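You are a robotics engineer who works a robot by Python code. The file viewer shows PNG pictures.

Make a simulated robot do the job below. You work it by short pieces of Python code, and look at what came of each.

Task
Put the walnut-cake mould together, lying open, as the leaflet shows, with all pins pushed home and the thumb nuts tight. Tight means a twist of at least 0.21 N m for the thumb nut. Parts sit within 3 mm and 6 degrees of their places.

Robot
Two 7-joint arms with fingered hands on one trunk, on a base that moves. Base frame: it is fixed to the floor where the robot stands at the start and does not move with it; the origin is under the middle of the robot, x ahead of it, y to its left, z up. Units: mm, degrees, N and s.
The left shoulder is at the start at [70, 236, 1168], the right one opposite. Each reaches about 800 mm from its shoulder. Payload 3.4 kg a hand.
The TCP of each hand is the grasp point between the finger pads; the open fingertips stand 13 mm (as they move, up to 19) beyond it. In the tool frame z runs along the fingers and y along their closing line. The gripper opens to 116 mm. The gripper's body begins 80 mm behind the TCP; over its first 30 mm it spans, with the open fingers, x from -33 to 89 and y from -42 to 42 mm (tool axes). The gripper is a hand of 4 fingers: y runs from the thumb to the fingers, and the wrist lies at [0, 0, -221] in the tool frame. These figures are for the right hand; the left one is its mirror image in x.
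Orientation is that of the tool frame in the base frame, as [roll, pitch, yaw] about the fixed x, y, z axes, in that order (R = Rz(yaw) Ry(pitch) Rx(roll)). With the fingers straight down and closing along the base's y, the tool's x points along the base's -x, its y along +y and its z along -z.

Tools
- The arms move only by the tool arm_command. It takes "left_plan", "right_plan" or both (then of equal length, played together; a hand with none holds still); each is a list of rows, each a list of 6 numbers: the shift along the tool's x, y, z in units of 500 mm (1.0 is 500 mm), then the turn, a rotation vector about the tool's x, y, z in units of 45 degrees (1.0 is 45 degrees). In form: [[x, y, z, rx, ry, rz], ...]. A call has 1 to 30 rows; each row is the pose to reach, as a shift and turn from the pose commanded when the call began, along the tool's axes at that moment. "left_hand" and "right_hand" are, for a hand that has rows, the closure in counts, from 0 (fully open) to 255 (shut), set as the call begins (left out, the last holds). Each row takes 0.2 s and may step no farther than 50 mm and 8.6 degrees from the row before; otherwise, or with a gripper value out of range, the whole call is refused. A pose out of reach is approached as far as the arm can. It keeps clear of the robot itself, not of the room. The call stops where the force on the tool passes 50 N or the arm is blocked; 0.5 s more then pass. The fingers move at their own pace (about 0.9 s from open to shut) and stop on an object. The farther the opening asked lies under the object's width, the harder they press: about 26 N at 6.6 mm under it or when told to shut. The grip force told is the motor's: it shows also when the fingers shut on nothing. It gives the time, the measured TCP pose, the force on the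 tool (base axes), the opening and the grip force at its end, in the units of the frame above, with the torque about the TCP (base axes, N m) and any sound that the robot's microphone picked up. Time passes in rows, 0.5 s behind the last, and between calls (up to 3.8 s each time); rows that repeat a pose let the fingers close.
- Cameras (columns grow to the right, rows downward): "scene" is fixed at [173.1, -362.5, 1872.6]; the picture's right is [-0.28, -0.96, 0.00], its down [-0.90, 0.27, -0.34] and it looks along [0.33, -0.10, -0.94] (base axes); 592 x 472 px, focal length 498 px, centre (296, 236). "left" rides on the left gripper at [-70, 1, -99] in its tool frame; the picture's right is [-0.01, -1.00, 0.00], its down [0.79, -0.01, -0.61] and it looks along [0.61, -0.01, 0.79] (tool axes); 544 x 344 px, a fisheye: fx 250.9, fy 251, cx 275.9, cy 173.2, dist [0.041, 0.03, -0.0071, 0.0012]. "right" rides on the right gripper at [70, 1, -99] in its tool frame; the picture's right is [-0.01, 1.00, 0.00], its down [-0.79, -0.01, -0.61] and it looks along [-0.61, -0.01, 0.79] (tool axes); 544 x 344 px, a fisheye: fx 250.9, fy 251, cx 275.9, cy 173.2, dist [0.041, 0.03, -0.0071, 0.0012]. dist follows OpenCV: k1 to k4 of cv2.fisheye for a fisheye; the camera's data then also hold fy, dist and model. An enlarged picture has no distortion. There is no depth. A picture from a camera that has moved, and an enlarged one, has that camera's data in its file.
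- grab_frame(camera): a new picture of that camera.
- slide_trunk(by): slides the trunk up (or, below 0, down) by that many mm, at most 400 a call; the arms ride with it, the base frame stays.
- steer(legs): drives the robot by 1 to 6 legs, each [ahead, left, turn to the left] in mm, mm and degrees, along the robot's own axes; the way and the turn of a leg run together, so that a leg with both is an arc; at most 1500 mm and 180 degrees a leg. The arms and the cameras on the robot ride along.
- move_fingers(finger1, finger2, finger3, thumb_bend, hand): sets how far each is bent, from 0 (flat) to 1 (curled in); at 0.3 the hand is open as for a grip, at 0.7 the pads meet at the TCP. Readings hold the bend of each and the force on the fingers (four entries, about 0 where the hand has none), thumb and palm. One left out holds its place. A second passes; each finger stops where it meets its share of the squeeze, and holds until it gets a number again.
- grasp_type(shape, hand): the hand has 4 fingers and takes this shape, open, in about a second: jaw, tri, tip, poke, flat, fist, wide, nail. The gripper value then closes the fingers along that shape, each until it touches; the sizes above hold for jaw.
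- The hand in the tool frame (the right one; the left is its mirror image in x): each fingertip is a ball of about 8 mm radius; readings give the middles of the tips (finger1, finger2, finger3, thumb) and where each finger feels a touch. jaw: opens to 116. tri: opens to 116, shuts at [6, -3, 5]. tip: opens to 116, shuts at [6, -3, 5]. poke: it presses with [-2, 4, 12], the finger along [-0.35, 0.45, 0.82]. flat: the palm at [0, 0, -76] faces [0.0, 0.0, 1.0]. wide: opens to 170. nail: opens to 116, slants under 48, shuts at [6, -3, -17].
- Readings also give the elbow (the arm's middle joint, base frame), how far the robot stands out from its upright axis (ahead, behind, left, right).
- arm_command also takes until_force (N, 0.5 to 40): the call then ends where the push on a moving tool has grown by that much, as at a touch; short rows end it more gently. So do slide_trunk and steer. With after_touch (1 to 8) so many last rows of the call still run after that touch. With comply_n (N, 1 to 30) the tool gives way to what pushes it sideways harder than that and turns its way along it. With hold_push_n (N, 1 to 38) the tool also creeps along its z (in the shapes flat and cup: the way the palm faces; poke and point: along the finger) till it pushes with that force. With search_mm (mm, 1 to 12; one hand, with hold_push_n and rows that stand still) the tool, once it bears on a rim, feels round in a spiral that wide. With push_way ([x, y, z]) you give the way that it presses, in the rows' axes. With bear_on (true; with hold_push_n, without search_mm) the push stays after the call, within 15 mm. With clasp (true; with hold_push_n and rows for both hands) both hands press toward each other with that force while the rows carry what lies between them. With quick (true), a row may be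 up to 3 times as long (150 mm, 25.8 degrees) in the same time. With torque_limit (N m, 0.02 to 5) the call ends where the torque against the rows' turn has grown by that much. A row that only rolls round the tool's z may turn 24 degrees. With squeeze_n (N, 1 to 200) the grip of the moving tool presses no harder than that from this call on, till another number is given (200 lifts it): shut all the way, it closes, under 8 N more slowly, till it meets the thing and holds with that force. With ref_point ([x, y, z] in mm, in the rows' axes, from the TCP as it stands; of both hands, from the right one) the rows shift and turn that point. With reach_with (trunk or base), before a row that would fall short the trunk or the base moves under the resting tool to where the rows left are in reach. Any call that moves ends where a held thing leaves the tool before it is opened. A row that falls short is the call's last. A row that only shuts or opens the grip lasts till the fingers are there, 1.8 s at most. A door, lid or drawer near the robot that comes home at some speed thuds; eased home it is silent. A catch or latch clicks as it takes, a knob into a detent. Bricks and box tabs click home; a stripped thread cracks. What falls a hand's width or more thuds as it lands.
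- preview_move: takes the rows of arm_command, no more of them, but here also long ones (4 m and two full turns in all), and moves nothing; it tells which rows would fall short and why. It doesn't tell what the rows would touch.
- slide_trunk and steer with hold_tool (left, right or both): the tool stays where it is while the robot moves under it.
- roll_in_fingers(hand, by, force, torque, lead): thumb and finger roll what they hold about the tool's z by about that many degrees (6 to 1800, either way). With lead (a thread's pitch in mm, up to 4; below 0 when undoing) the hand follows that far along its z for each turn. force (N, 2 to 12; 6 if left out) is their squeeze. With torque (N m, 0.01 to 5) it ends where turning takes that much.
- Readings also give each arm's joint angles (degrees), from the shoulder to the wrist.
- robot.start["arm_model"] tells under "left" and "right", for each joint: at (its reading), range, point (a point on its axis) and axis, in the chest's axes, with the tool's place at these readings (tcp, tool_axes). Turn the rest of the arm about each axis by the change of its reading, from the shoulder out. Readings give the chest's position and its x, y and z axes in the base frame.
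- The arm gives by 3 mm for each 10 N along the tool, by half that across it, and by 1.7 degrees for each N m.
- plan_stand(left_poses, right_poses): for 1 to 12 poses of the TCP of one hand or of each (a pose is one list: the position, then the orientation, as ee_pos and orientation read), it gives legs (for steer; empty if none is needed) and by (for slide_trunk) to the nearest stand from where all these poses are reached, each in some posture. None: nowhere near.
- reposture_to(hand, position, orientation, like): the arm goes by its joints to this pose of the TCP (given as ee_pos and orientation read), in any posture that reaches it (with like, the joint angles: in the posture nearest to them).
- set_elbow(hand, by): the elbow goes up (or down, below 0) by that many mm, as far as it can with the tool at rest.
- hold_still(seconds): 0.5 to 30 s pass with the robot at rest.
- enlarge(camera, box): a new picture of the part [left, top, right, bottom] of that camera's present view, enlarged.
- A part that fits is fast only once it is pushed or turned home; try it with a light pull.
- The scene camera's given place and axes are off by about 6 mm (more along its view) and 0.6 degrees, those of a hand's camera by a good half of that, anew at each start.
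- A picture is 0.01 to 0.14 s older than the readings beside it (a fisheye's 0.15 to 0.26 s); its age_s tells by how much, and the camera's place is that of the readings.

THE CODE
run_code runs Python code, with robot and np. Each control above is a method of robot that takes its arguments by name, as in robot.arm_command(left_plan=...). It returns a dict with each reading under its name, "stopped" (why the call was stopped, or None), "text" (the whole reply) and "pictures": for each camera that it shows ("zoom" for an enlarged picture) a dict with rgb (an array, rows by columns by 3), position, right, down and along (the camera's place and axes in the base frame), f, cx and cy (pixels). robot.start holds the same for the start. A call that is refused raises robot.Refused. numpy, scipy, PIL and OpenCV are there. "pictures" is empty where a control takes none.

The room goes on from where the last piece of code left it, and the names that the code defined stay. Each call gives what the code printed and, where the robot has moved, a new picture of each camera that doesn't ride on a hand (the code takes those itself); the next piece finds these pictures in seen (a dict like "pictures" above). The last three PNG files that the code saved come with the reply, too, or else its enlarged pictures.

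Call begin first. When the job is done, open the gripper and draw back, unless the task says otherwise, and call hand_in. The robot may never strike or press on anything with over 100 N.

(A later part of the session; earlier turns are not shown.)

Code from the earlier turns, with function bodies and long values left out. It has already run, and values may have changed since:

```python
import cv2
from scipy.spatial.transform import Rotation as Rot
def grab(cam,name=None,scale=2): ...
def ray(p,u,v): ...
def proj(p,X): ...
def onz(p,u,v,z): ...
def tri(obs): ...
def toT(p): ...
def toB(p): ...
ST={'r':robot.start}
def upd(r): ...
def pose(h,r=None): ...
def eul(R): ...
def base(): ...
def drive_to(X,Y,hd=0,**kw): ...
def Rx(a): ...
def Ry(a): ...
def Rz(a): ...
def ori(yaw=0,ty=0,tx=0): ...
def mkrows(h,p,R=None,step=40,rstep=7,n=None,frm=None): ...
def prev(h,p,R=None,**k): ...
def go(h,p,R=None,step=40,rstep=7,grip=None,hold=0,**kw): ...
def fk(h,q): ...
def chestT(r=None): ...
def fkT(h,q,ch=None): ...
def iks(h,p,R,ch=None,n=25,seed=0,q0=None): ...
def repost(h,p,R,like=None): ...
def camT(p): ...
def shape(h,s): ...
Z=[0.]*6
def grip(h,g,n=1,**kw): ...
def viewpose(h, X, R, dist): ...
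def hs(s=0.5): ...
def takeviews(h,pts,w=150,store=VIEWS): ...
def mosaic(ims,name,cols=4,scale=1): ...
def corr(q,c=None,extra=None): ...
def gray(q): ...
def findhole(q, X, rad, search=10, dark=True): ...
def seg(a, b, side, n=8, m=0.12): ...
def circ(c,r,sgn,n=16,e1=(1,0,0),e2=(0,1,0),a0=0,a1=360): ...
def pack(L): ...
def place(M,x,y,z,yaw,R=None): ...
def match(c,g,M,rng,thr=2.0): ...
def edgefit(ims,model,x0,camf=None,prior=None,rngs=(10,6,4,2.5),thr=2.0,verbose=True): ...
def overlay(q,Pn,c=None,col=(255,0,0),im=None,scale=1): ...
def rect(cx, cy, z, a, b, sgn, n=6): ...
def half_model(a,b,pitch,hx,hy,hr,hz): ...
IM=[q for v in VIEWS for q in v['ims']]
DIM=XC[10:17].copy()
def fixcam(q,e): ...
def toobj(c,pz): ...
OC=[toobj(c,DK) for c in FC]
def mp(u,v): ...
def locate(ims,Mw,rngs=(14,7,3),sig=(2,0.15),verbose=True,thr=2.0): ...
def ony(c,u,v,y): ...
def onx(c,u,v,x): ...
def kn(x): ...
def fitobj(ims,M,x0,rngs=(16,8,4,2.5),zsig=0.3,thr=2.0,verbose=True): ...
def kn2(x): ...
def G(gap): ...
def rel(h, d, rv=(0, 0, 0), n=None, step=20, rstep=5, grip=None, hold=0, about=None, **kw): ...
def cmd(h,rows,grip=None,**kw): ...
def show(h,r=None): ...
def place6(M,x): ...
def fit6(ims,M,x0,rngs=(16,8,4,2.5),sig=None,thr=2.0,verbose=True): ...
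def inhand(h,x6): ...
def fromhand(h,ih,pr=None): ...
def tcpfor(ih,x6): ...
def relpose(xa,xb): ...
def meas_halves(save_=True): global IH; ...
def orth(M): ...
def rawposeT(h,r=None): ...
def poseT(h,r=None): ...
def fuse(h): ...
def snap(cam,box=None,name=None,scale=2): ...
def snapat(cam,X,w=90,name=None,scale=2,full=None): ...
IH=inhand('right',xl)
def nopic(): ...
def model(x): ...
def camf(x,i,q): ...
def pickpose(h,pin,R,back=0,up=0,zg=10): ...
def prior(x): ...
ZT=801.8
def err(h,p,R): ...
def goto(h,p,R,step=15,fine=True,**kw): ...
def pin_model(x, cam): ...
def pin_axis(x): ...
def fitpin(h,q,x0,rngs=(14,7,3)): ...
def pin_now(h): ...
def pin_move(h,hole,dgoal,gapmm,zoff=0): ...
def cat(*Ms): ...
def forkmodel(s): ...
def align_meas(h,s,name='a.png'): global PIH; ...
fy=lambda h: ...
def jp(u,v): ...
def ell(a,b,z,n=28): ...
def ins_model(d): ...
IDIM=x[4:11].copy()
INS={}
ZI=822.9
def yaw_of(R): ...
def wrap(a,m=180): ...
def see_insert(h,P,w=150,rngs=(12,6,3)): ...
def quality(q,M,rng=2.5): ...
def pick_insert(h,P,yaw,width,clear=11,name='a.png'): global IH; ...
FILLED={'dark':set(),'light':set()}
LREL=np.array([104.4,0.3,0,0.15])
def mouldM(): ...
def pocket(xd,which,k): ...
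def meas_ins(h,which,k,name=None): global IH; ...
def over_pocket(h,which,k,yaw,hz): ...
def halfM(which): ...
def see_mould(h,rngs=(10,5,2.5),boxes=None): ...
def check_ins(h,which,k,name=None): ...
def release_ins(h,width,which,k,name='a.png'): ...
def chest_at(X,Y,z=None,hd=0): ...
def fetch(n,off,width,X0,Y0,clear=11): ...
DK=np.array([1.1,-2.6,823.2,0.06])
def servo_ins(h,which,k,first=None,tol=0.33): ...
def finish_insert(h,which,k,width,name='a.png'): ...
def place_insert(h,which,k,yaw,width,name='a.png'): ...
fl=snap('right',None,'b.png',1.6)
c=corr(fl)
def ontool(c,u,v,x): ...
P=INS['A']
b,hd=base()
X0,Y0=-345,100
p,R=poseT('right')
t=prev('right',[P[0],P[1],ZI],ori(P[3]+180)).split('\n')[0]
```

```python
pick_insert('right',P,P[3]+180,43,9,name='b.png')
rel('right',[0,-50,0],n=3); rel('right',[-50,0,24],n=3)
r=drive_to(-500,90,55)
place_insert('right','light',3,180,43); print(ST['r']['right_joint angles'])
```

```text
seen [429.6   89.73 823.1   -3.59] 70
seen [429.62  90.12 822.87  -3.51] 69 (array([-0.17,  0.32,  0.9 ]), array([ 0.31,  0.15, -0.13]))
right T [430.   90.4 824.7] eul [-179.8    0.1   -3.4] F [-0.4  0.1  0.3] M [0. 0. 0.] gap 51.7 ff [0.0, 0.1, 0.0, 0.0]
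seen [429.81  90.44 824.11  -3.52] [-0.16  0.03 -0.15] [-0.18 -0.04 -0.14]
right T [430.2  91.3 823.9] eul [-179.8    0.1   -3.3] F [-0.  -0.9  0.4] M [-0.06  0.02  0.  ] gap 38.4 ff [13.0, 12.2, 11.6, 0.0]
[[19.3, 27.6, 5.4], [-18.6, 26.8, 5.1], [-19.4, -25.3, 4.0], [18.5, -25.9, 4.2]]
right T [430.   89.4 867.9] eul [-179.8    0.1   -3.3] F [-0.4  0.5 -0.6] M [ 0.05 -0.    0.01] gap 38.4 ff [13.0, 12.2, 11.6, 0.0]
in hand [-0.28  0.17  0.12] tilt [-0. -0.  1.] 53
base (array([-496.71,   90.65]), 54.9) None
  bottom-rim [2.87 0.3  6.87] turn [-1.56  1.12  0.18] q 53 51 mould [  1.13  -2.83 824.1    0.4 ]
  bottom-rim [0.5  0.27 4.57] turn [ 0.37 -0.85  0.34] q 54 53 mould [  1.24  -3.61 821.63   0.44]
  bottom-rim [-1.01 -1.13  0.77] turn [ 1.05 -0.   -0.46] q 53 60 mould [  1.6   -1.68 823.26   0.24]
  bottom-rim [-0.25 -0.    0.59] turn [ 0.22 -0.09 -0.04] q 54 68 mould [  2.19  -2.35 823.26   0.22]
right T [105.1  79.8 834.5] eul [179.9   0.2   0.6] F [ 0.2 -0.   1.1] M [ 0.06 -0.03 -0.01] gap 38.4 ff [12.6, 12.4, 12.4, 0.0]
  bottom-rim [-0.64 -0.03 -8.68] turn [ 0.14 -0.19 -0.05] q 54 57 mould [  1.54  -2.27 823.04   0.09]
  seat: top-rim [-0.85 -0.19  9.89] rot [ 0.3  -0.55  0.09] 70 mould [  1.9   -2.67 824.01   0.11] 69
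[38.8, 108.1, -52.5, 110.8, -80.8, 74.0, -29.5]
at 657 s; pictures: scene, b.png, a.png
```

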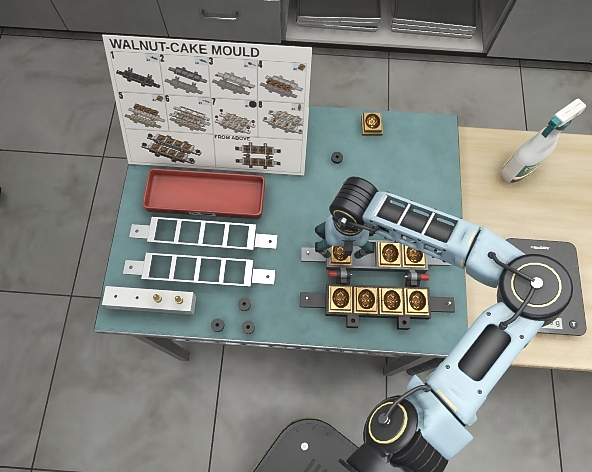

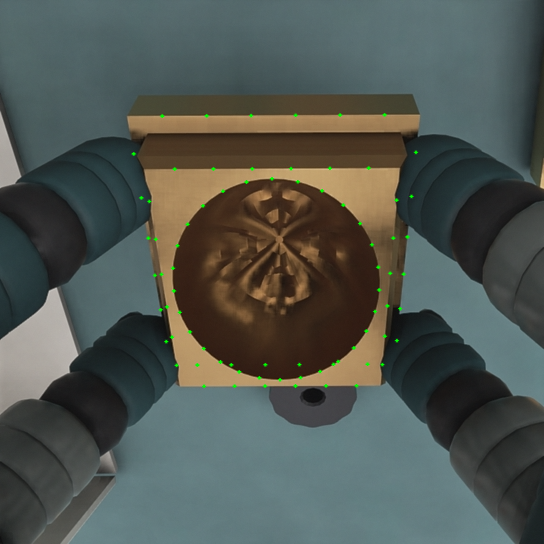

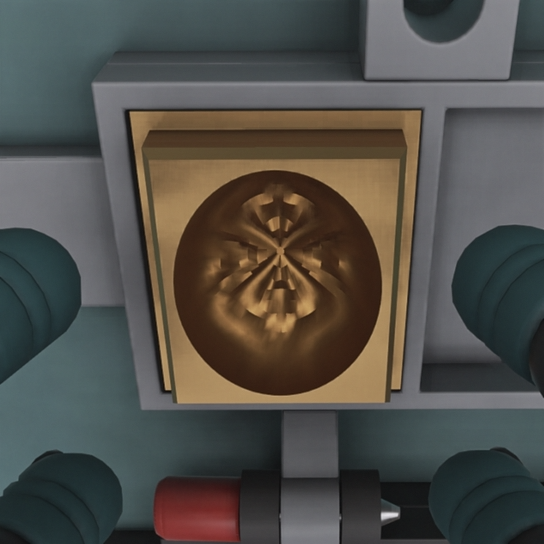

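```python
def cavM(which): 
    L=[]
    for k in FILLED[which]: L+=[(p+[0,(k-1.5)*DIM[2],9.75],t,s) for p,t,s in ell(IDIM[0],IDIM[1],0,10)]
    return pack(L)
def mouldM(): return cat(halfM('dark'),cavM('dark'),place(cat(halfM('light'),cavM('light')),*LREL))
def see_mould(h,rngs=(10,5,2.5),boxes=None):
    ims=[snap(h,b) for b in (boxes or ([60,0,290,230],[255,0,485,230]))]
    M=mouldM(); x=fit6(ims,M,[DK[0],DK[1],DK[2],0,0,DK[3]],rngs=rngs,sig=[1,1,.5,.03,.03,.1],verbose=False)
    return x,ims,sum(quality(q,place6(M,x)) for q in ims)
DK=np.array([1.3,-2.6,823.2,0.12])
fetch('B',90,50.5,-342,50)
print(ST['r']['right_joint angles'])
rel('right',[-40,0,24],n=3)
r=drive_to(-500,50,55)
place_insert('right','light',2,90,50.5); print(ST['r']['right_joint angles'])
```

```text
base (array([-394.02,   51.56]), 54.699999999999996) None
base (array([-343.96,   45.87]), 54.8) None
seen [445.49   1.12 823.37   2.11] 69
seen [444.77   1.45 823.48   1.97] 64 (array([0.32, 0.2 , 0.77]), array([-0.1 ,  0.03,  0.2 ]))
right T [446.1   1.  823.9] eul [179.9   0.1 -87.7] F [-0.1  0.7 -0.1] M [ 0.03 -0.    0.01] gap 60.6 ff [0.0, 0.0, 0.0, 0.1]
seen [445.76   1.16 823.75   2.02] [-0.37  0.12  0.22] [-0.07 -0.14 -0.31]
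right T [446.    0.8 822.7] eul [179.9   0.  -87.7] F [-0.  -0.5 -0.4] M [ 0.02  0.01 -0.03] gap 45.8 ff [10.7, 10.7, 10.5, 0.0]
[[18.6, 30.0, 4.6], [-19.1, 30.3, 4.2], [-19.3, -30.6, 3.7], [19.1, -30.5, 4.1]]
right T [446.2   0.8 868.3] eul [179.9   0.  -87.7] F [-0.1 -0.3 -1. ] M [0.02 0.03 0.  ] gap 45.7 ff [10.7, 10.6, 10.6, 0.1]
in hand [-0.16 -0.22 -0.16] tilt [-0.  0.  1.] 47
[54.4, 70.8, -36.4, 45.5, -111.4, 95.7, 20.8]
base (array([-493.6 ,   50.58]), 55.1) None
  bottom-rim [0.8  1.57 3.97] turn [-0.2   0.02  0.21] q 49 64 mould [  0.55  -3.22 823.56   0.14]
  bottom-rim [-0.27  0.41  2.1 ] turn [-0.21  0.06  0.22] q 54 61 mould [  1.28  -3.04 823.69   0.1 ]
  bottom-rim [-0.33 -0.18  1.15] turn [-0.21 -0.    0.18] q 54 58 mould [  0.61  -2.94 823.52   0.11]
  bottom-rim [0.66 0.21 0.95] turn [-0.23  0.02  0.18] q 51 58 mould [  0.54  -2.6  823.02   0.05]
  bottom-rim [0.68 0.22 0.94] turn [-0.23  0.03  0.21] q 52 57 mould [  0.53  -2.61 823.05   0.05]
  bottom-rim [-0.24 -0.39  0.67] turn [ 0.17 -0.28  0.26] q 54 70 mould [  0.99  -2.64 822.48   0.14]
  bottom-rim [-0.19 -0.32  0.54] turn [0.18 0.06 0.33] q 54 58 mould [  0.97  -2.84 823.22   0.21]
right T [104.7  23.6 836.7] eul [179.9   0.5 -89.7] F [-0.3  1.4 -0.3] M [ 0.   -0.01  0.08] gap 45.7 ff [10.4, 10.8, 10.5, 0.1]
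  bottom-rim [-0.59  0.42 -7.93] turn [-0.31  0.09 -0.07] q 55 60 mould [  1.52  -3.13 823.63   0.04]
  seat: top-rim [-0.25  0.54  8.52] rot [ 0.02 -0.11  0.04] 70 mould [  0.31  -2.9  824.7    0.11] 65
[34.9, 113.3, -52.7, 112.0, -76.8, 68.8, 57.7]
at 696 s; pictures: scene, b.png, a.png
```

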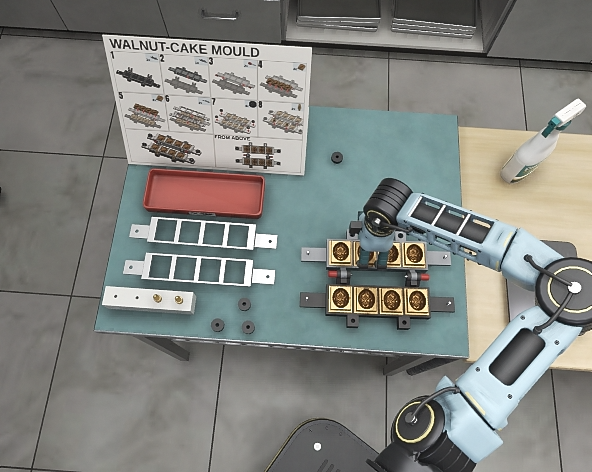

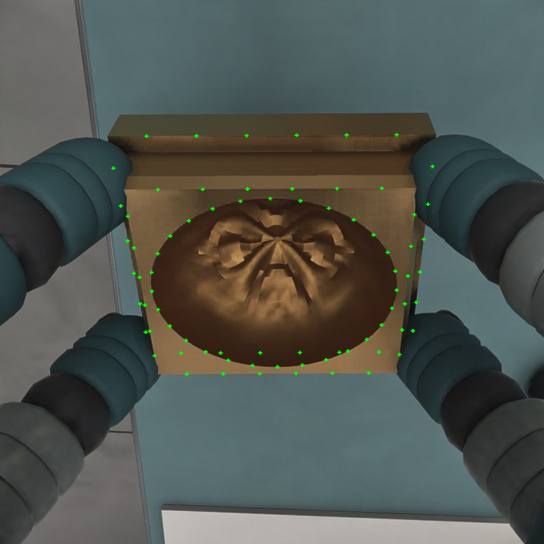

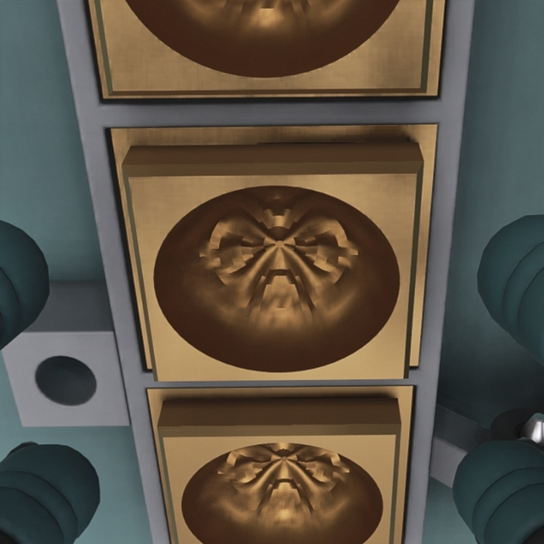

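```python
go('right',[60,-20,960],ori(150),grip=0)
r=upd(robot.slide_trunk(by=50))
r=drive_to(-520,70,55)
r=upd(robot.steer(legs=[[0,0,-55]])); print(base())
r=drive_to(-375,70,0); show('left'); show('right'); print(r['right_joint angles'],r['left_joint angles'])
FV=[]
for yaw,ty,d in [(0,-15,270),(80,0,240),(-70,0,240)]:
    R=ori(yaw,ty); p=viewpose('left',[92,395,825],R,d)
    t=prev('left',p,R).split('\n')[0]; print(p,t)
    if 'every row' not in t: continue
    r=go('left',p,R); print(r['left_joint angles'])
    takeviews('left',[[92,475,825],[92,315,825]],190,FV)
mosaic([q['rgb'] for v in FV for q in v['ims']],'a.png',2,1.1)
```

```text
base (array([-525.43,   72.77]), 54.8) None
(array([-526.54,   70.08]), -0.6000000000000014)
base (array([-371.53,   67.27]), -0.3000000000000007) None
left T [ -81.1  323.3 1029.6] eul [-179.9   -0.2 -170.3] F [ 1.  -0.5 -0.3] M [ 0.01  0.03 -0.03] gap 115.5 ff [0.0, 0.0, 0.0, 0.0]
right T [-110.9 -427.8 1009. ] eul [179.9   0.2 -84.9] F [-1.1  0.7  0.1] M [-0.01  0.02 -0.01] gap 114.9 ff [0.0, 0.1, 0.0, 0.0]
[49.5, 129.3, -54.4, 122.1, -68.0, 79.1, -6.8] [83.0, 82.4, -60.8, 143.9, -72.1, 103.7, -16.6]
[153.89 396.7  959.92] every row is in reach
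[76.7, 67.0, -71.6, 103.3, -102.6, 85.0, -54.7]
[103.89 470.48 915.6 ] every row is in reach
[69.9, 71.2, -69.5, 93.7, -96.1, 91.7, 11.5]
[119.45 323.69 915.6 ] every row is in reach
[74.1, 53.8, -74.0, 98.3, -98.8, 94.6, -116.7]
at 718 s; pictures: scene, a.png
```

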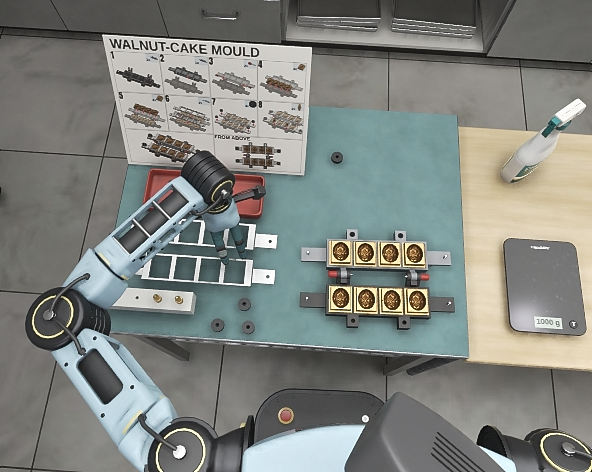

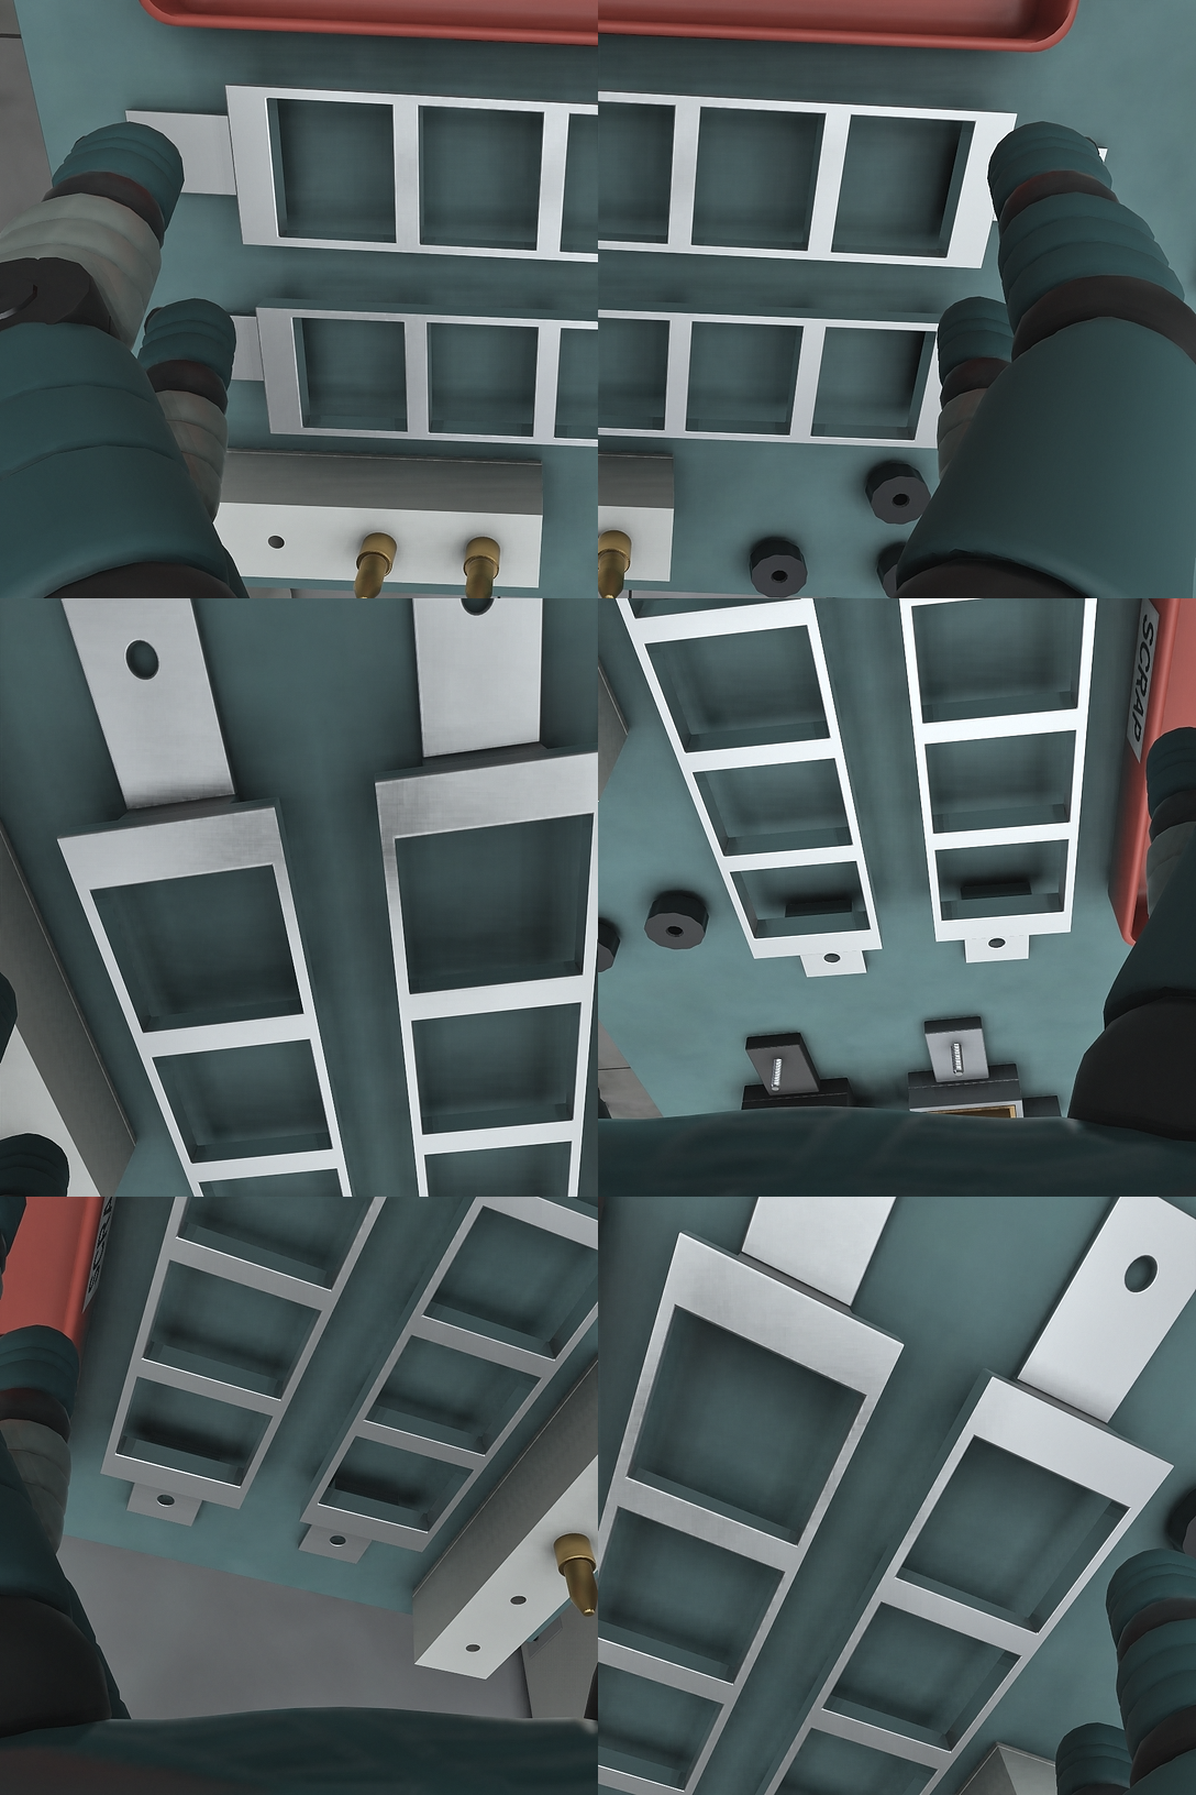

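```python
FI=[q for v in FV for q in v['ims']]; FCm=[corr(q) for q in FI]
def fp(u,v):
    i=int(v//598.4)*2+int(u//598.4); return (FCm[i],(u%598.4)/1.1,(v%598.4)/1.1)
T_={}
for n,pts in dict(nLf=[(257,308),(274,807),(302,1524)],nLn=[(271,433),(58,838),(424,1551)],nRf=[(881,948),(991,1377)],nRn=[(752,959),(1173,1467)],fLf=[(226,86),(101,1473)],fLn=[(243,244),(375,784),(238,1509)],fRf=[(1016,114),(1069,931),(680,1233)],fRn=[(981,267),(935,941),(903,1346)],
   nhL=[(142,660),(337,1541)],nhR=[(832,958),(1139,1274)],win=[(292,318),(272,865),(320,1517)],win2=[(301,428),(91,891),(428,1533)]).items():
    t=tri([fp(*p) for p in pts]); T_[n]=t[0]; print(n,t[0],np.round(t[1],2))
nopic()
```

```text
nLf [ 88.38 506.28 825.38] [0.48 1.09 0.84]
nLn [ 29.06 508.48 823.75] [0.68 0.85 0.31]
nRf [ 80.76 269.44 824.65] [0.23 0.23]
nRn [ 21.28 271.59 825.06] [0.44 0.44]
fLf [174.23 505.05 824.35] [0.29 0.29]
fLn [115.77 507.48 824.95] [0.76 0.35 0.46]
fRf [164.13 268.18 824.89] [0.55 0.33 0.28]
fRn [105.3  270.84 825.12] [0.43 0.21 0.34]
nhL [ 60.84 542.41 803.37] [0.04 0.04]
nhR [ 50.37 235.67 803.74] [0.11 0.11]
win [ 84.75 492.51 829.12] [1.71 1.5  2.08]
win2 [ 32.91 494.15 825.19] [0.96 0.71 0.42]
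at 718 s; pictures: n.png
```

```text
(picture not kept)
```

```python
def frame_model(d):
    a,b,A,B,hy,hz,hr=d; L=[]
    for k in range(4): L+=rect(0,(k-1.5)*DIM[2],0,a,b,1,6)
    X=np.array([1.,0,0]);Y=np.array([0,1.,0])
    for s in (-1,1):
        L+=seg([s*A/2,-B/2,0],[s*A/2,B/2,0],-s*X,20,0.03)
        L+=seg([-A/2,s*B/2,0],[-17,s*B/2,0],-s*Y,2,0.25)+seg([17,s*B/2,0],[A/2,s*B/2,0],-s*Y,2,0.25)
        L+=circ([0,s*hy,hz],hr,1,10)
    return pack(L)
x0=np.r_[54.9,389,825,-1.85,139.9,387.9,825,-2.5,51.5,44.2,59.4,237,153.5,-21,3.8,np.zeros(9)]
x=edgefit(FI,lambda x:cat(place(frame_model(x[8:15]),*x[:4]),place(frame_model(x[8:15]),*x[4:8])),x0,lambda x,i,q:corr(q,extra=np.r_[x[15+3*(i//2):18+3*(i//2)],0,0,0]),lambda x:np.r_[x[15:]/0.4,(x[2]-x[6])/0.1],rngs=(6,4,2.5)); print(x)
FDIM=x[8:15].copy(); FMOD=frame_model(FDIM); FR=[x[:4].copy(),x[4:8].copy()]
# stud tops and bases from the calibration views of the dark half
print('stud',tri([mp(1335,299),mp(572,743),mp(1229,681)]))
ims=[]
for i in (3,5,7,12,14,16):
    c=OC[i]; s=1 if i<9 else -1
    pts=pack(circ([0,s*FDIM[4],-13.4],3,0,10)+circ([0,s*FDIM[4],2],2,0,10))[0]
    im=overlay(IM[i],pts,c,col=(0,255,0),scale=4); u,v=(proj(c,[0,s*153,-6])[0]*4).astype(int)
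    im=cv2.copyMakeBorder(im,200,200,200,200,cv2.BORDER_CONSTANT); ims.append(im[v+50:v+350,u+50:u+350])
mosaic(ims,'a.png',3,1.2)
```

```text
n 1167 med 0.13 inl 0.99
[ 55.64 388.19 826.31  -2.   140.01 387.22 826.32  -2.5   52.08  45.09  59.04 235.91 152.48 -21.09   4.06  -0.08  -0.36   0.66   1.82   0.26   0.03   0.13
   0.08  -0.56]
stud (array([  0.44, 152.42,  -0.96]), [0.32565188976451664, 1.0209719038417844, 1.3234612550000002])
at 718 s; pictures: a.png
```

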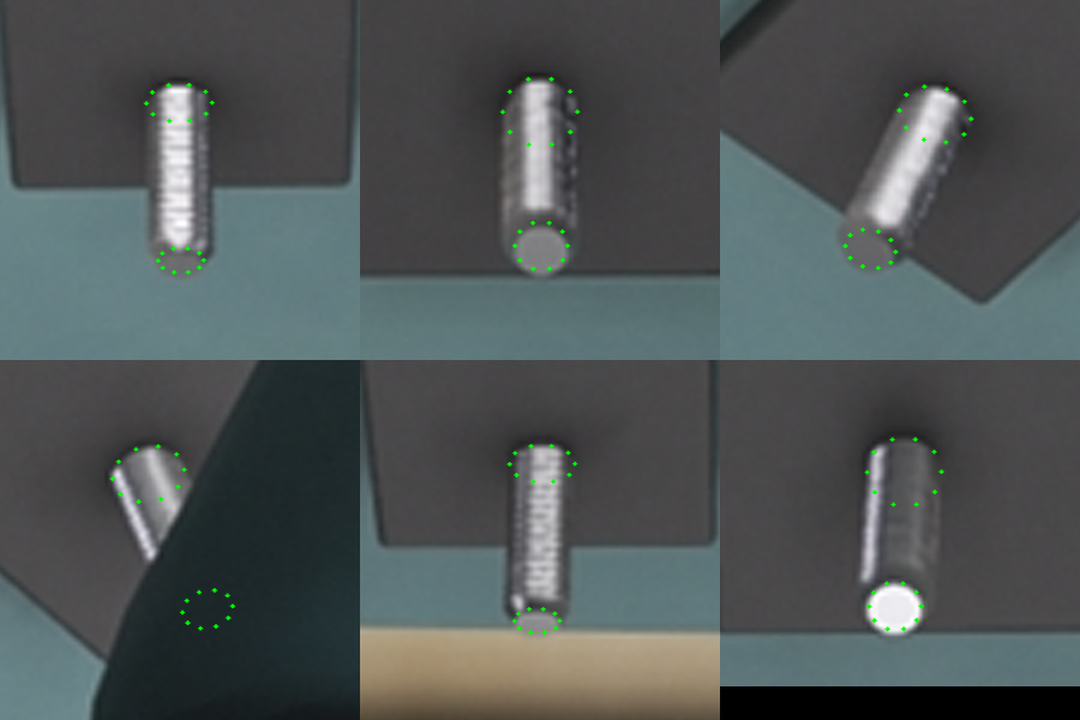

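```python
ZF=826.3
def see_frame(h,P,rngs=(10,5,2.5)):
    ims=[snap(h,[160,0,380,170]),snap(h,[180,130,360,300])]
    x=fitobj(ims,FMOD,[P[0],P[1],ZF,P[3]],rngs=rngs,zsig=0.4,verbose=False)
    return x,ims,sum(quality(q,place(FMOD,*x)) for q in ims)
def pick_frame(h,P,off=90,dy=0,clear=8,lift=40):
    global IH
    tg=lambda P,dz:(np.array(P[:3])+Rz(P[3])@[0,dy,0]+[0,0,dz],ori(P[3]+off))
    go(h,*tg(P,45),grip=G(59+clear),step=30); hs(0.6)
    goto(h,*tg(P,16),step=10)
    P,ims,n=see_frame(h,P,(16,6,2.5)); print('seen',P,n,err(h,*tg(P,16))); assert n>50
    r=goto(h,*tg(P,0.5),step=3,until_force=3); show(h); assert not r['stopped']
    P,ims,n=see_frame(h,P); d,rv=err(h,*tg(P,0.5)); print('seen',P,n,d,rv)
    if np.abs(d).max()>0.7: rel(h,d*0.8,n=1,until_force=3)
    r=cmd(h,[Z]*3,G(45),squeeze_n=16); hs(0.5); show(h); print(r[h+'_fingertips'])
    rel(h,[0,0,8],n=4)
    if lift>8: rel(h,[0,0,lift-8],n=4)
    hs(0.8); show(h)
    fuse(h); p,R=poseT(h); yw=wrap(yaw_of(R)-off,360)
    ims=[snap(h,[160,0,380,170]),snap(h,[180,130,360,300])]
    x=fit6(ims,FMOD,np.r_[p-Rz(yw)@[0,dy,0.5],0,0,yw],rngs=(16,8,3),sig=[2,2,1,2,2,3],verbose=False)
    IH=inhand(h,x); print('in hand',IH[0],'rot',x[3:],sum(quality(q,place6(FMOD,x)) for q in ims))
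    mosaic([overlay(q,place6(FMOD,x)[0],col=(0,255,0)) for q in ims],'a.png',2,1)
go('left',[130,390,930],ori(20))
pick_frame('left',FR[1])
```

```text
seen [140.14 389.01 826.17  -2.49] 154 (array([0.04, 1.81, 1.28]), array([-0.13,  0.31, -0.45]))
left T [140.5 387.7 827.8] eul [179.7   0.1 -92.5] F [-1.4  0.8  0.3] M [ 0.04 -0.02 -0.02] gap 66.1 ff [0.0, 0.0, 0.1, 0.1]
seen [140.48 388.29 826.76  -2.53] 150 [-0.05  0.6  -0.5 ] [-0.1  -0.33 -0.01]
left T [139.7 388.2 827.7] eul [179.6   0.  -92.6] F [1.9 0.1 1.5] M [-0.02  0.06  0.02] gap 52.8 ff [14.4, 14.5, 14.6, 0.0]
[[-18.6, 35.6, 5.3], [19.0, 36.1, 5.0], [18.8, -33.6, 4.7], [-18.0, -33.9, 4.2]]
left T [139.3 389.1 867.6] eul [179.6   0.1 -92.6] F [-0.1  0.3 -2.1] M [ 0.02 -0.   -0.03] gap 52.8 ff [14.6, 14.6, 14.5, 0.0]
in hand [-0.56  0.82  0.42] rot [ 0.36 -0.22 -2.5 ] 137
at 733 s; pictures: scene, a.png
```

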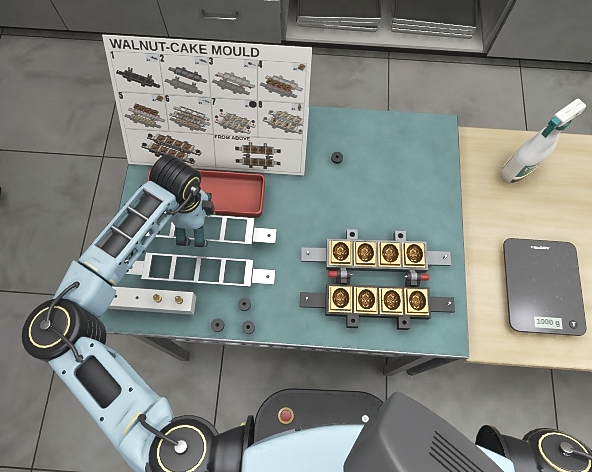

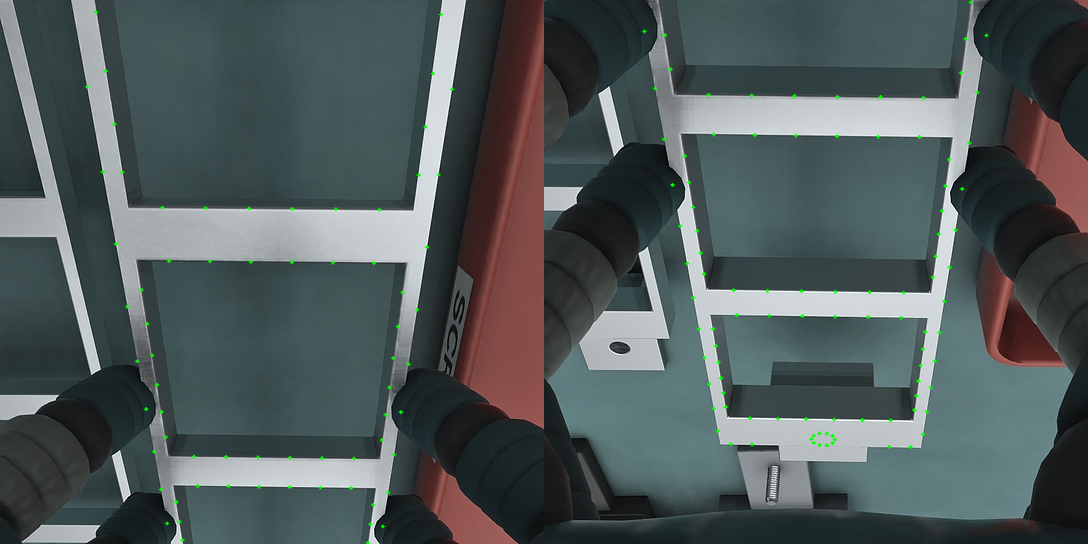

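```python
rel('left',[0,0,18],n=2)
SV=[]
go('right',[30,-150,980],ori(120))
for yaw,ty,d in [(90,15,260),(170,25,270)]:
    R=ori(yaw,ty); p=viewpose('right',[53,0,830],R,d)
    r=go('right',p,R); print(r['right_joint angles'])
    takeviews('right',[[0,-55,830],[0,55,830],[105,-55,830],[105,55,830]],150,SV)
SI=[q for v in SV for q in v['ims']]
TOP=pack(ell(IDIM[0],IDIM[1],0,20)+rect(0,0,0,IDIM[2],IDIM[3],-1,3))
def survey_model(x):
    ms=[place(halfM('dark'),*x[:4]),place(place(halfM('light'),x[4],x[5],x[6],x[7]),*x[:4])]
    for j in range(8):
        m=place(TOP,x[8+3*j],(j%4-1.5)*DIM[2]+x[9+3*j],9.75+x[10+3*j],0)
        if j>=4: m=place(m,x[4],x[5],x[6],x[7])
        ms.append(place(m,*x[:4]))
    return cat(*ms)
x0=np.r_[DK,LREL,np.zeros(24),np.zeros(12)]
xs=edgefit(SI,survey_model,x0,lambda x,i,q:corr(q,extra=x[32+6*(i//4):38+6*(i//4)]),lambda x:np.r_[(x[32:].reshape(-1,6)/[.4,.4,.4,.06,.06,.06]).ravel(),x[8:32]/2],rngs=(8,4,2.5))
print(xs[:8]); print(xs[8:32].reshape(8,3))
mosaic([q['rgb'] for q in SI[4:]],'a.png',2,0.9)
```

```text
[86.1, 32.2, -84.0, 108.1, -96.3, 109.2, 74.3]
[99.9, 32.6, -97.0, 118.5, -108.2, 87.5, 6.6]
n 1142 med 0.25 inl 0.85
[  2.15  -2.09 823.57   0.07 104.56   1.01  -0.24   0.14]
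[[-0.39 -0.19 -1.59]
 [-1.19  0.37 -1.45]
 [-1.1   0.96 -1.27]
 [-0.13  1.66 -0.99]
 [ 0.86 -0.27 -1.34]
 [ 0.14 -0.35 -1.21]
 [-0.23  0.19 -1.05]
 [ 0.47  0.76 -0.79]]
at 742 s; pictures: scene, a.png
```

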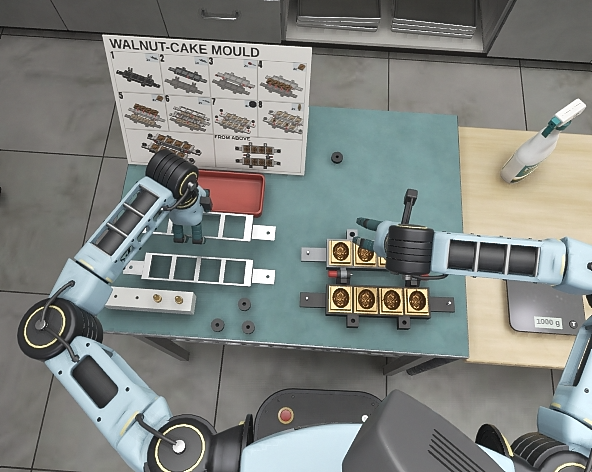

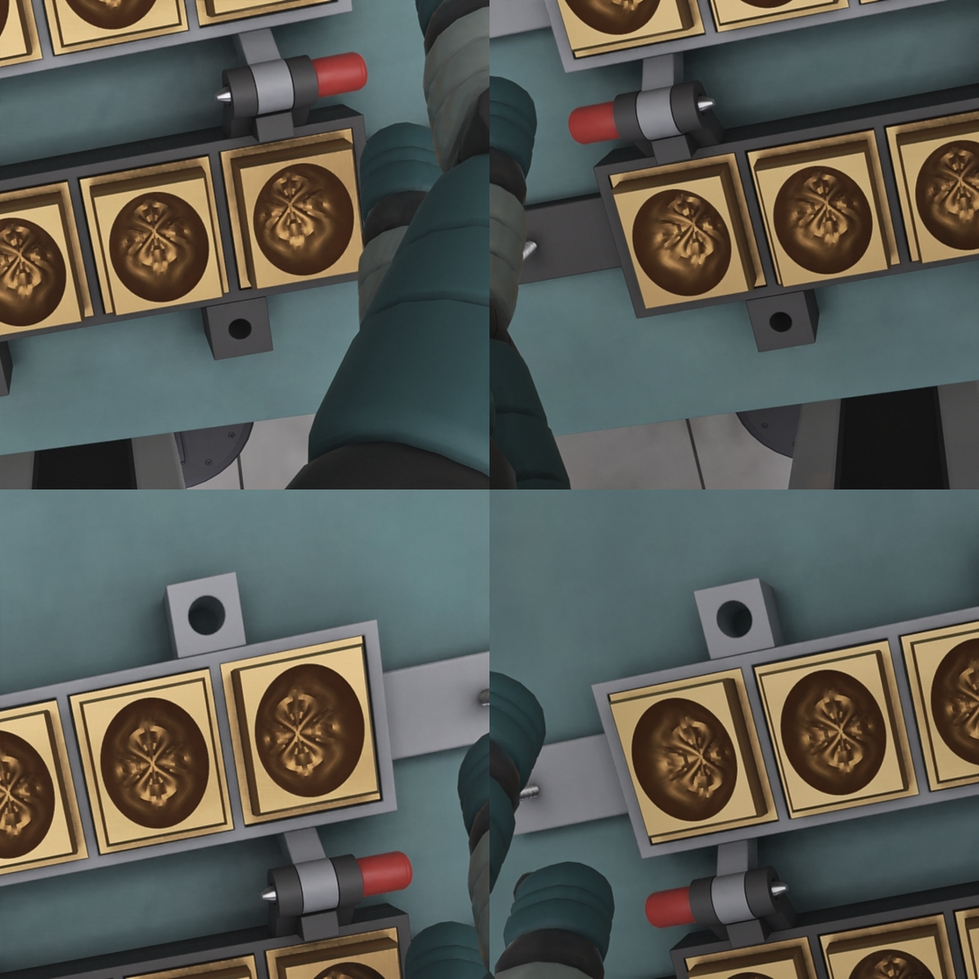

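```python
def topsM():
    out=[]
    for which in ('dark','light'):
        L=[]
        for k in range(4): L+=[(p+[0,(k-1.5)*DIM[2],9.75],t,s) for p,t,s in ell(IDIM[0],IDIM[1],0,20)]
        s=-1 if which=='dark' else 1
        for y in (-1,1): L+=circ([s*45.17,y*54.18,0.25],4.53 if which=='dark' else 6.3,1,14)
        M=pack(L); out.append(M if which=='dark' else place(M,*LREL))
    return cat(*out)
LREL=np.array([104.4,0.3,0,0.12])
def half_pose(xd,which):
    R=Rot.from_rotvec(xd[3:],degrees=True).as_matrix()
    return (xd[:3],R) if which=='dark' else (xd[:3]+R@LREL[:3],R@Rz(LREL[3]))
def meas_frame(h,which,name=None):
    fuse(h); ims=[snap(h,[160,0,380,170]),snap(h,[180,130,360,300])]
    xf=fit6(ims,FMOD,fromhand(h,IH),rngs=(6,3),sig=[.5,.5,.3,.3,.3,.5],verbose=False)
    im2=ims+[snap(h,[40,0,220,180]),snap(h,[330,0,510,180])]; M=topsM()
    xd=fit6(im2,M,[DK[0],DK[1],DK[2],0,0,DK[3]],rngs=(9,5,2.5),sig=[1,1,.5,.03,.03,.15],verbose=False,thr=4)
    c,Rp=half_pose(xd,which); Rf=Rot.from_rotvec(xf[3:],degrees=True).as_matrix()
    e=xf[:3]-c-[0,0,11.1]; rv=Rot.from_matrix(Rp@Rf.T).as_rotvec(degrees=True)
    print('  frame-seat',e,'turn',rv,'q',sum(quality(q,place6(FMOD,xf)) for q in ims),sum(quality(q,place6(M,xd)) for q in im2),'mould',xd[[0,1,2,5]])
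    if name: mosaic([overlay(i,np.r_[place6(M,xd)[0],place6(FMOD,xf)[0]],col=(0,255,0)) for i in im2],name,2,0.9)
    return e,rv,xf[:3]
def over_half(which,hz):
    c,Rp=half_pose(np.r_[DK[:3],0,0,DK[3]],which); return tcpfor(IH,np.r_[c+[0,0,11.1+hz],Rot.from_matrix(Rp).as_rotvec(degrees=True)])
go('right',[60,-200,970],ori(100,10))
R=ori(90,5); p=viewpose('right',[105,-160,825],R,230); print(p); go('right',p,R)
p,R=over_half('light',48); r=go('left',p,R,step=30); print(r['left_joint angles'])
p,R=over_half('light',20); goto('left',p,R,step=6,until_force=3)
e,rv,c=meas_frame('left','light','a.png')
q=snapat('right',[105,-150,825],100,'b.png',1.2)
```

```text
[ 103.7  -222.82  913.51]
[74.1, -1.8, -79.0, 67.7, -108.8, 93.9, 67.6]
  frame-seat [-0.68 -0.88 18.9 ] turn [-0.7  -0.06  0.25] q 133 75 mould [  1.29  -1.14 824.11   0.24]
at 752 s; pictures: scene, a.png, b.png
```

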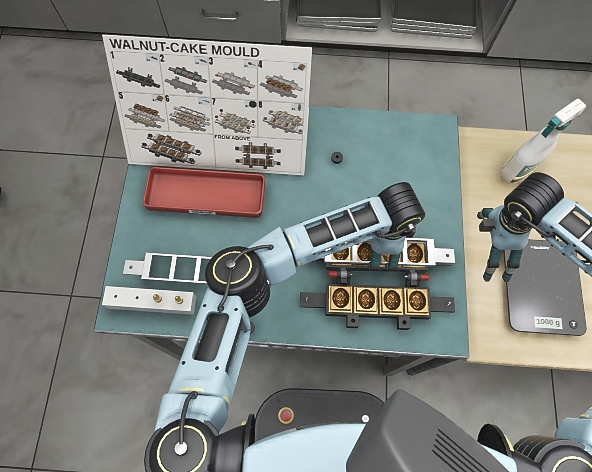

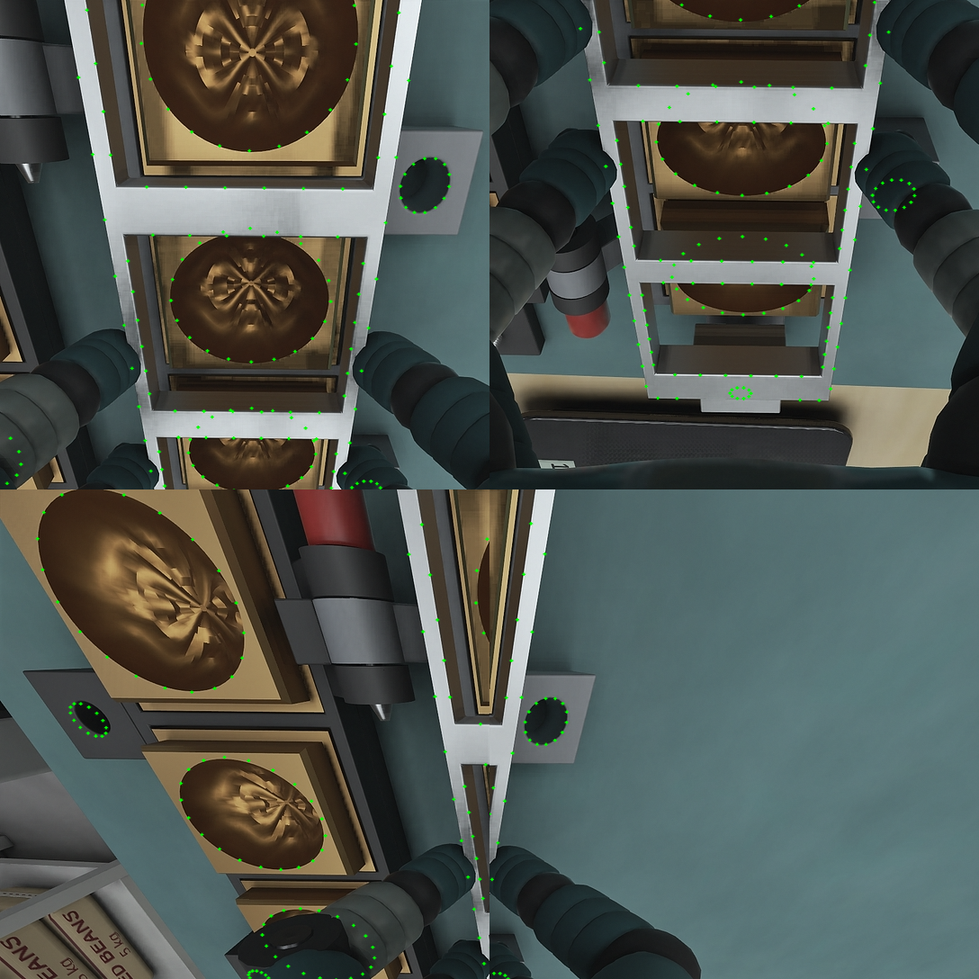

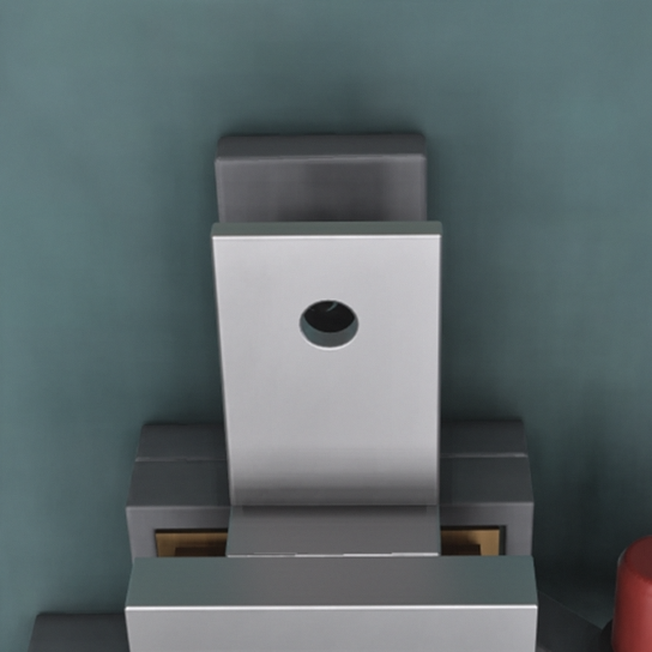

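```python
def servo_frame(h,which,first=None,zt=17.0):
    e,rv,c=first or meas_frame(h,which)
    for it in range(7):
        if np.abs(e[:2]).max()<0.45 and abs(rv[2])<0.2 and abs(rv[0])<0.4: break
        g=0.9 if it==0 else 0.6
        rel(h,[-g*e[0],-g*e[1],-0.6*(e[2]-zt)],rv*g*(np.abs(rv)>0.12),about=c,n=2); hs(0.6)
        e,rv,c=meas_frame(h,which)
    return e,rv,c
e,rv,c=servo_frame('left','light',(e,rv,c))
r=rel('left',[0,0,-(e[2]-10)],n=8,until_force=2.5); hs(0.6); show('left')
e,rv,c=meas_frame('left','light')
q=snapat('right',[105,-150,825],100,'b.png',1.2)
```

```text
frame-seat [-0.54 -0.19 17.55] turn [-0.24 -0.23  0.26] q 134 69 mould [  1.13  -0.56 824.81   0.22]
  frame-seat [-0.4  -0.38 17.28] turn [ 0.23 -0.26 -0.24] q 132 69 mould [  0.95  -0.9  825.17   0.25]
  frame-seat [-0.38 -0.3  17.29] turn [ 0.22 -0.28 -0.21] q 134 71 mould [  0.94  -0.99 825.16   0.27]
  frame-seat [ 0.73  0.8  16.64] turn [ 0.57 -0.12  0.14] q 134 60 mould [  0.85  -1.27 824.56   0.08]
  frame-seat [ 0.3  -0.15 16.86] turn [-0.   -0.37  0.14] q 132 57 mould [  0.91  -1.5  824.04   0.13]
left T [105.6  -1.  845.4] eul [179.7  -0.5 -89.9] F [-0.2  0.8 -1.7] M [-0.03  0.01  0.  ] gap 52.8 ff [15.1, 14.5, 14.8, 0.0]
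  frame-seat [ 0.02  0.18 10.52] turn [-0.07  0.1   0.13] q 134 41 mould [  1.28  -1.99 824.34   0.12]
at 761 s; pictures: scene, b.png
```

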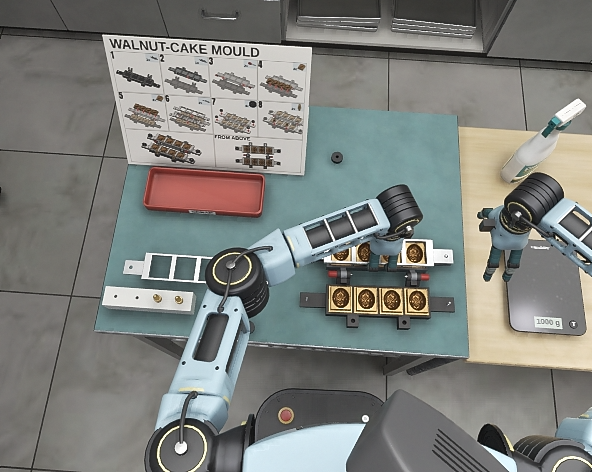

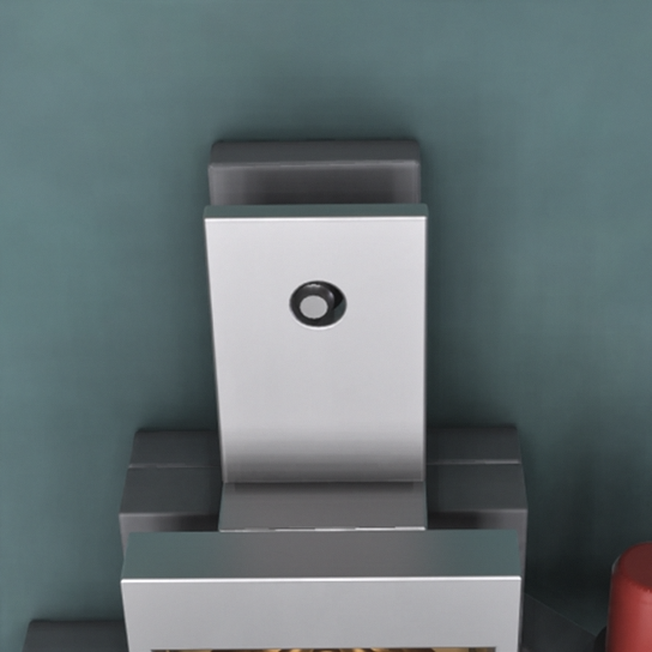

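```python
r=rel('left',[0,0,-12],n=12,until_force=4); hs(0.6); show('left')
e,rv,c=meas_frame('left','light')
if e[2]<1.5:
    cmd('left',[Z]*3,G(68),squeeze_n=200); rel('left',[0,0,12],n=3); rel('left',[0,0,50],n=3); hs(0.6)
q=snapat('right',[105,-140,825],120); q2=snapat('scene',[105,150,825],70)
mosaic([q['rgb'],q2['rgb']],'b.png',2,1.1)
```

```text
left T [105.9  -0.6 835.1] eul [179.7  -0.5 -89.9] F [-0.4  0.1 -1.4] M [-0.02 -0.01  0.01] gap 52.8 ff [15.1, 14.6, 14.8, 0.1]
  frame-seat [ 0.43  0.06 -1.19] turn [-0.01  0.26  0.18] q 140 68 mould [  0.52  -0.83 825.33   0.21]
at 768 s; pictures: scene, b.png
```

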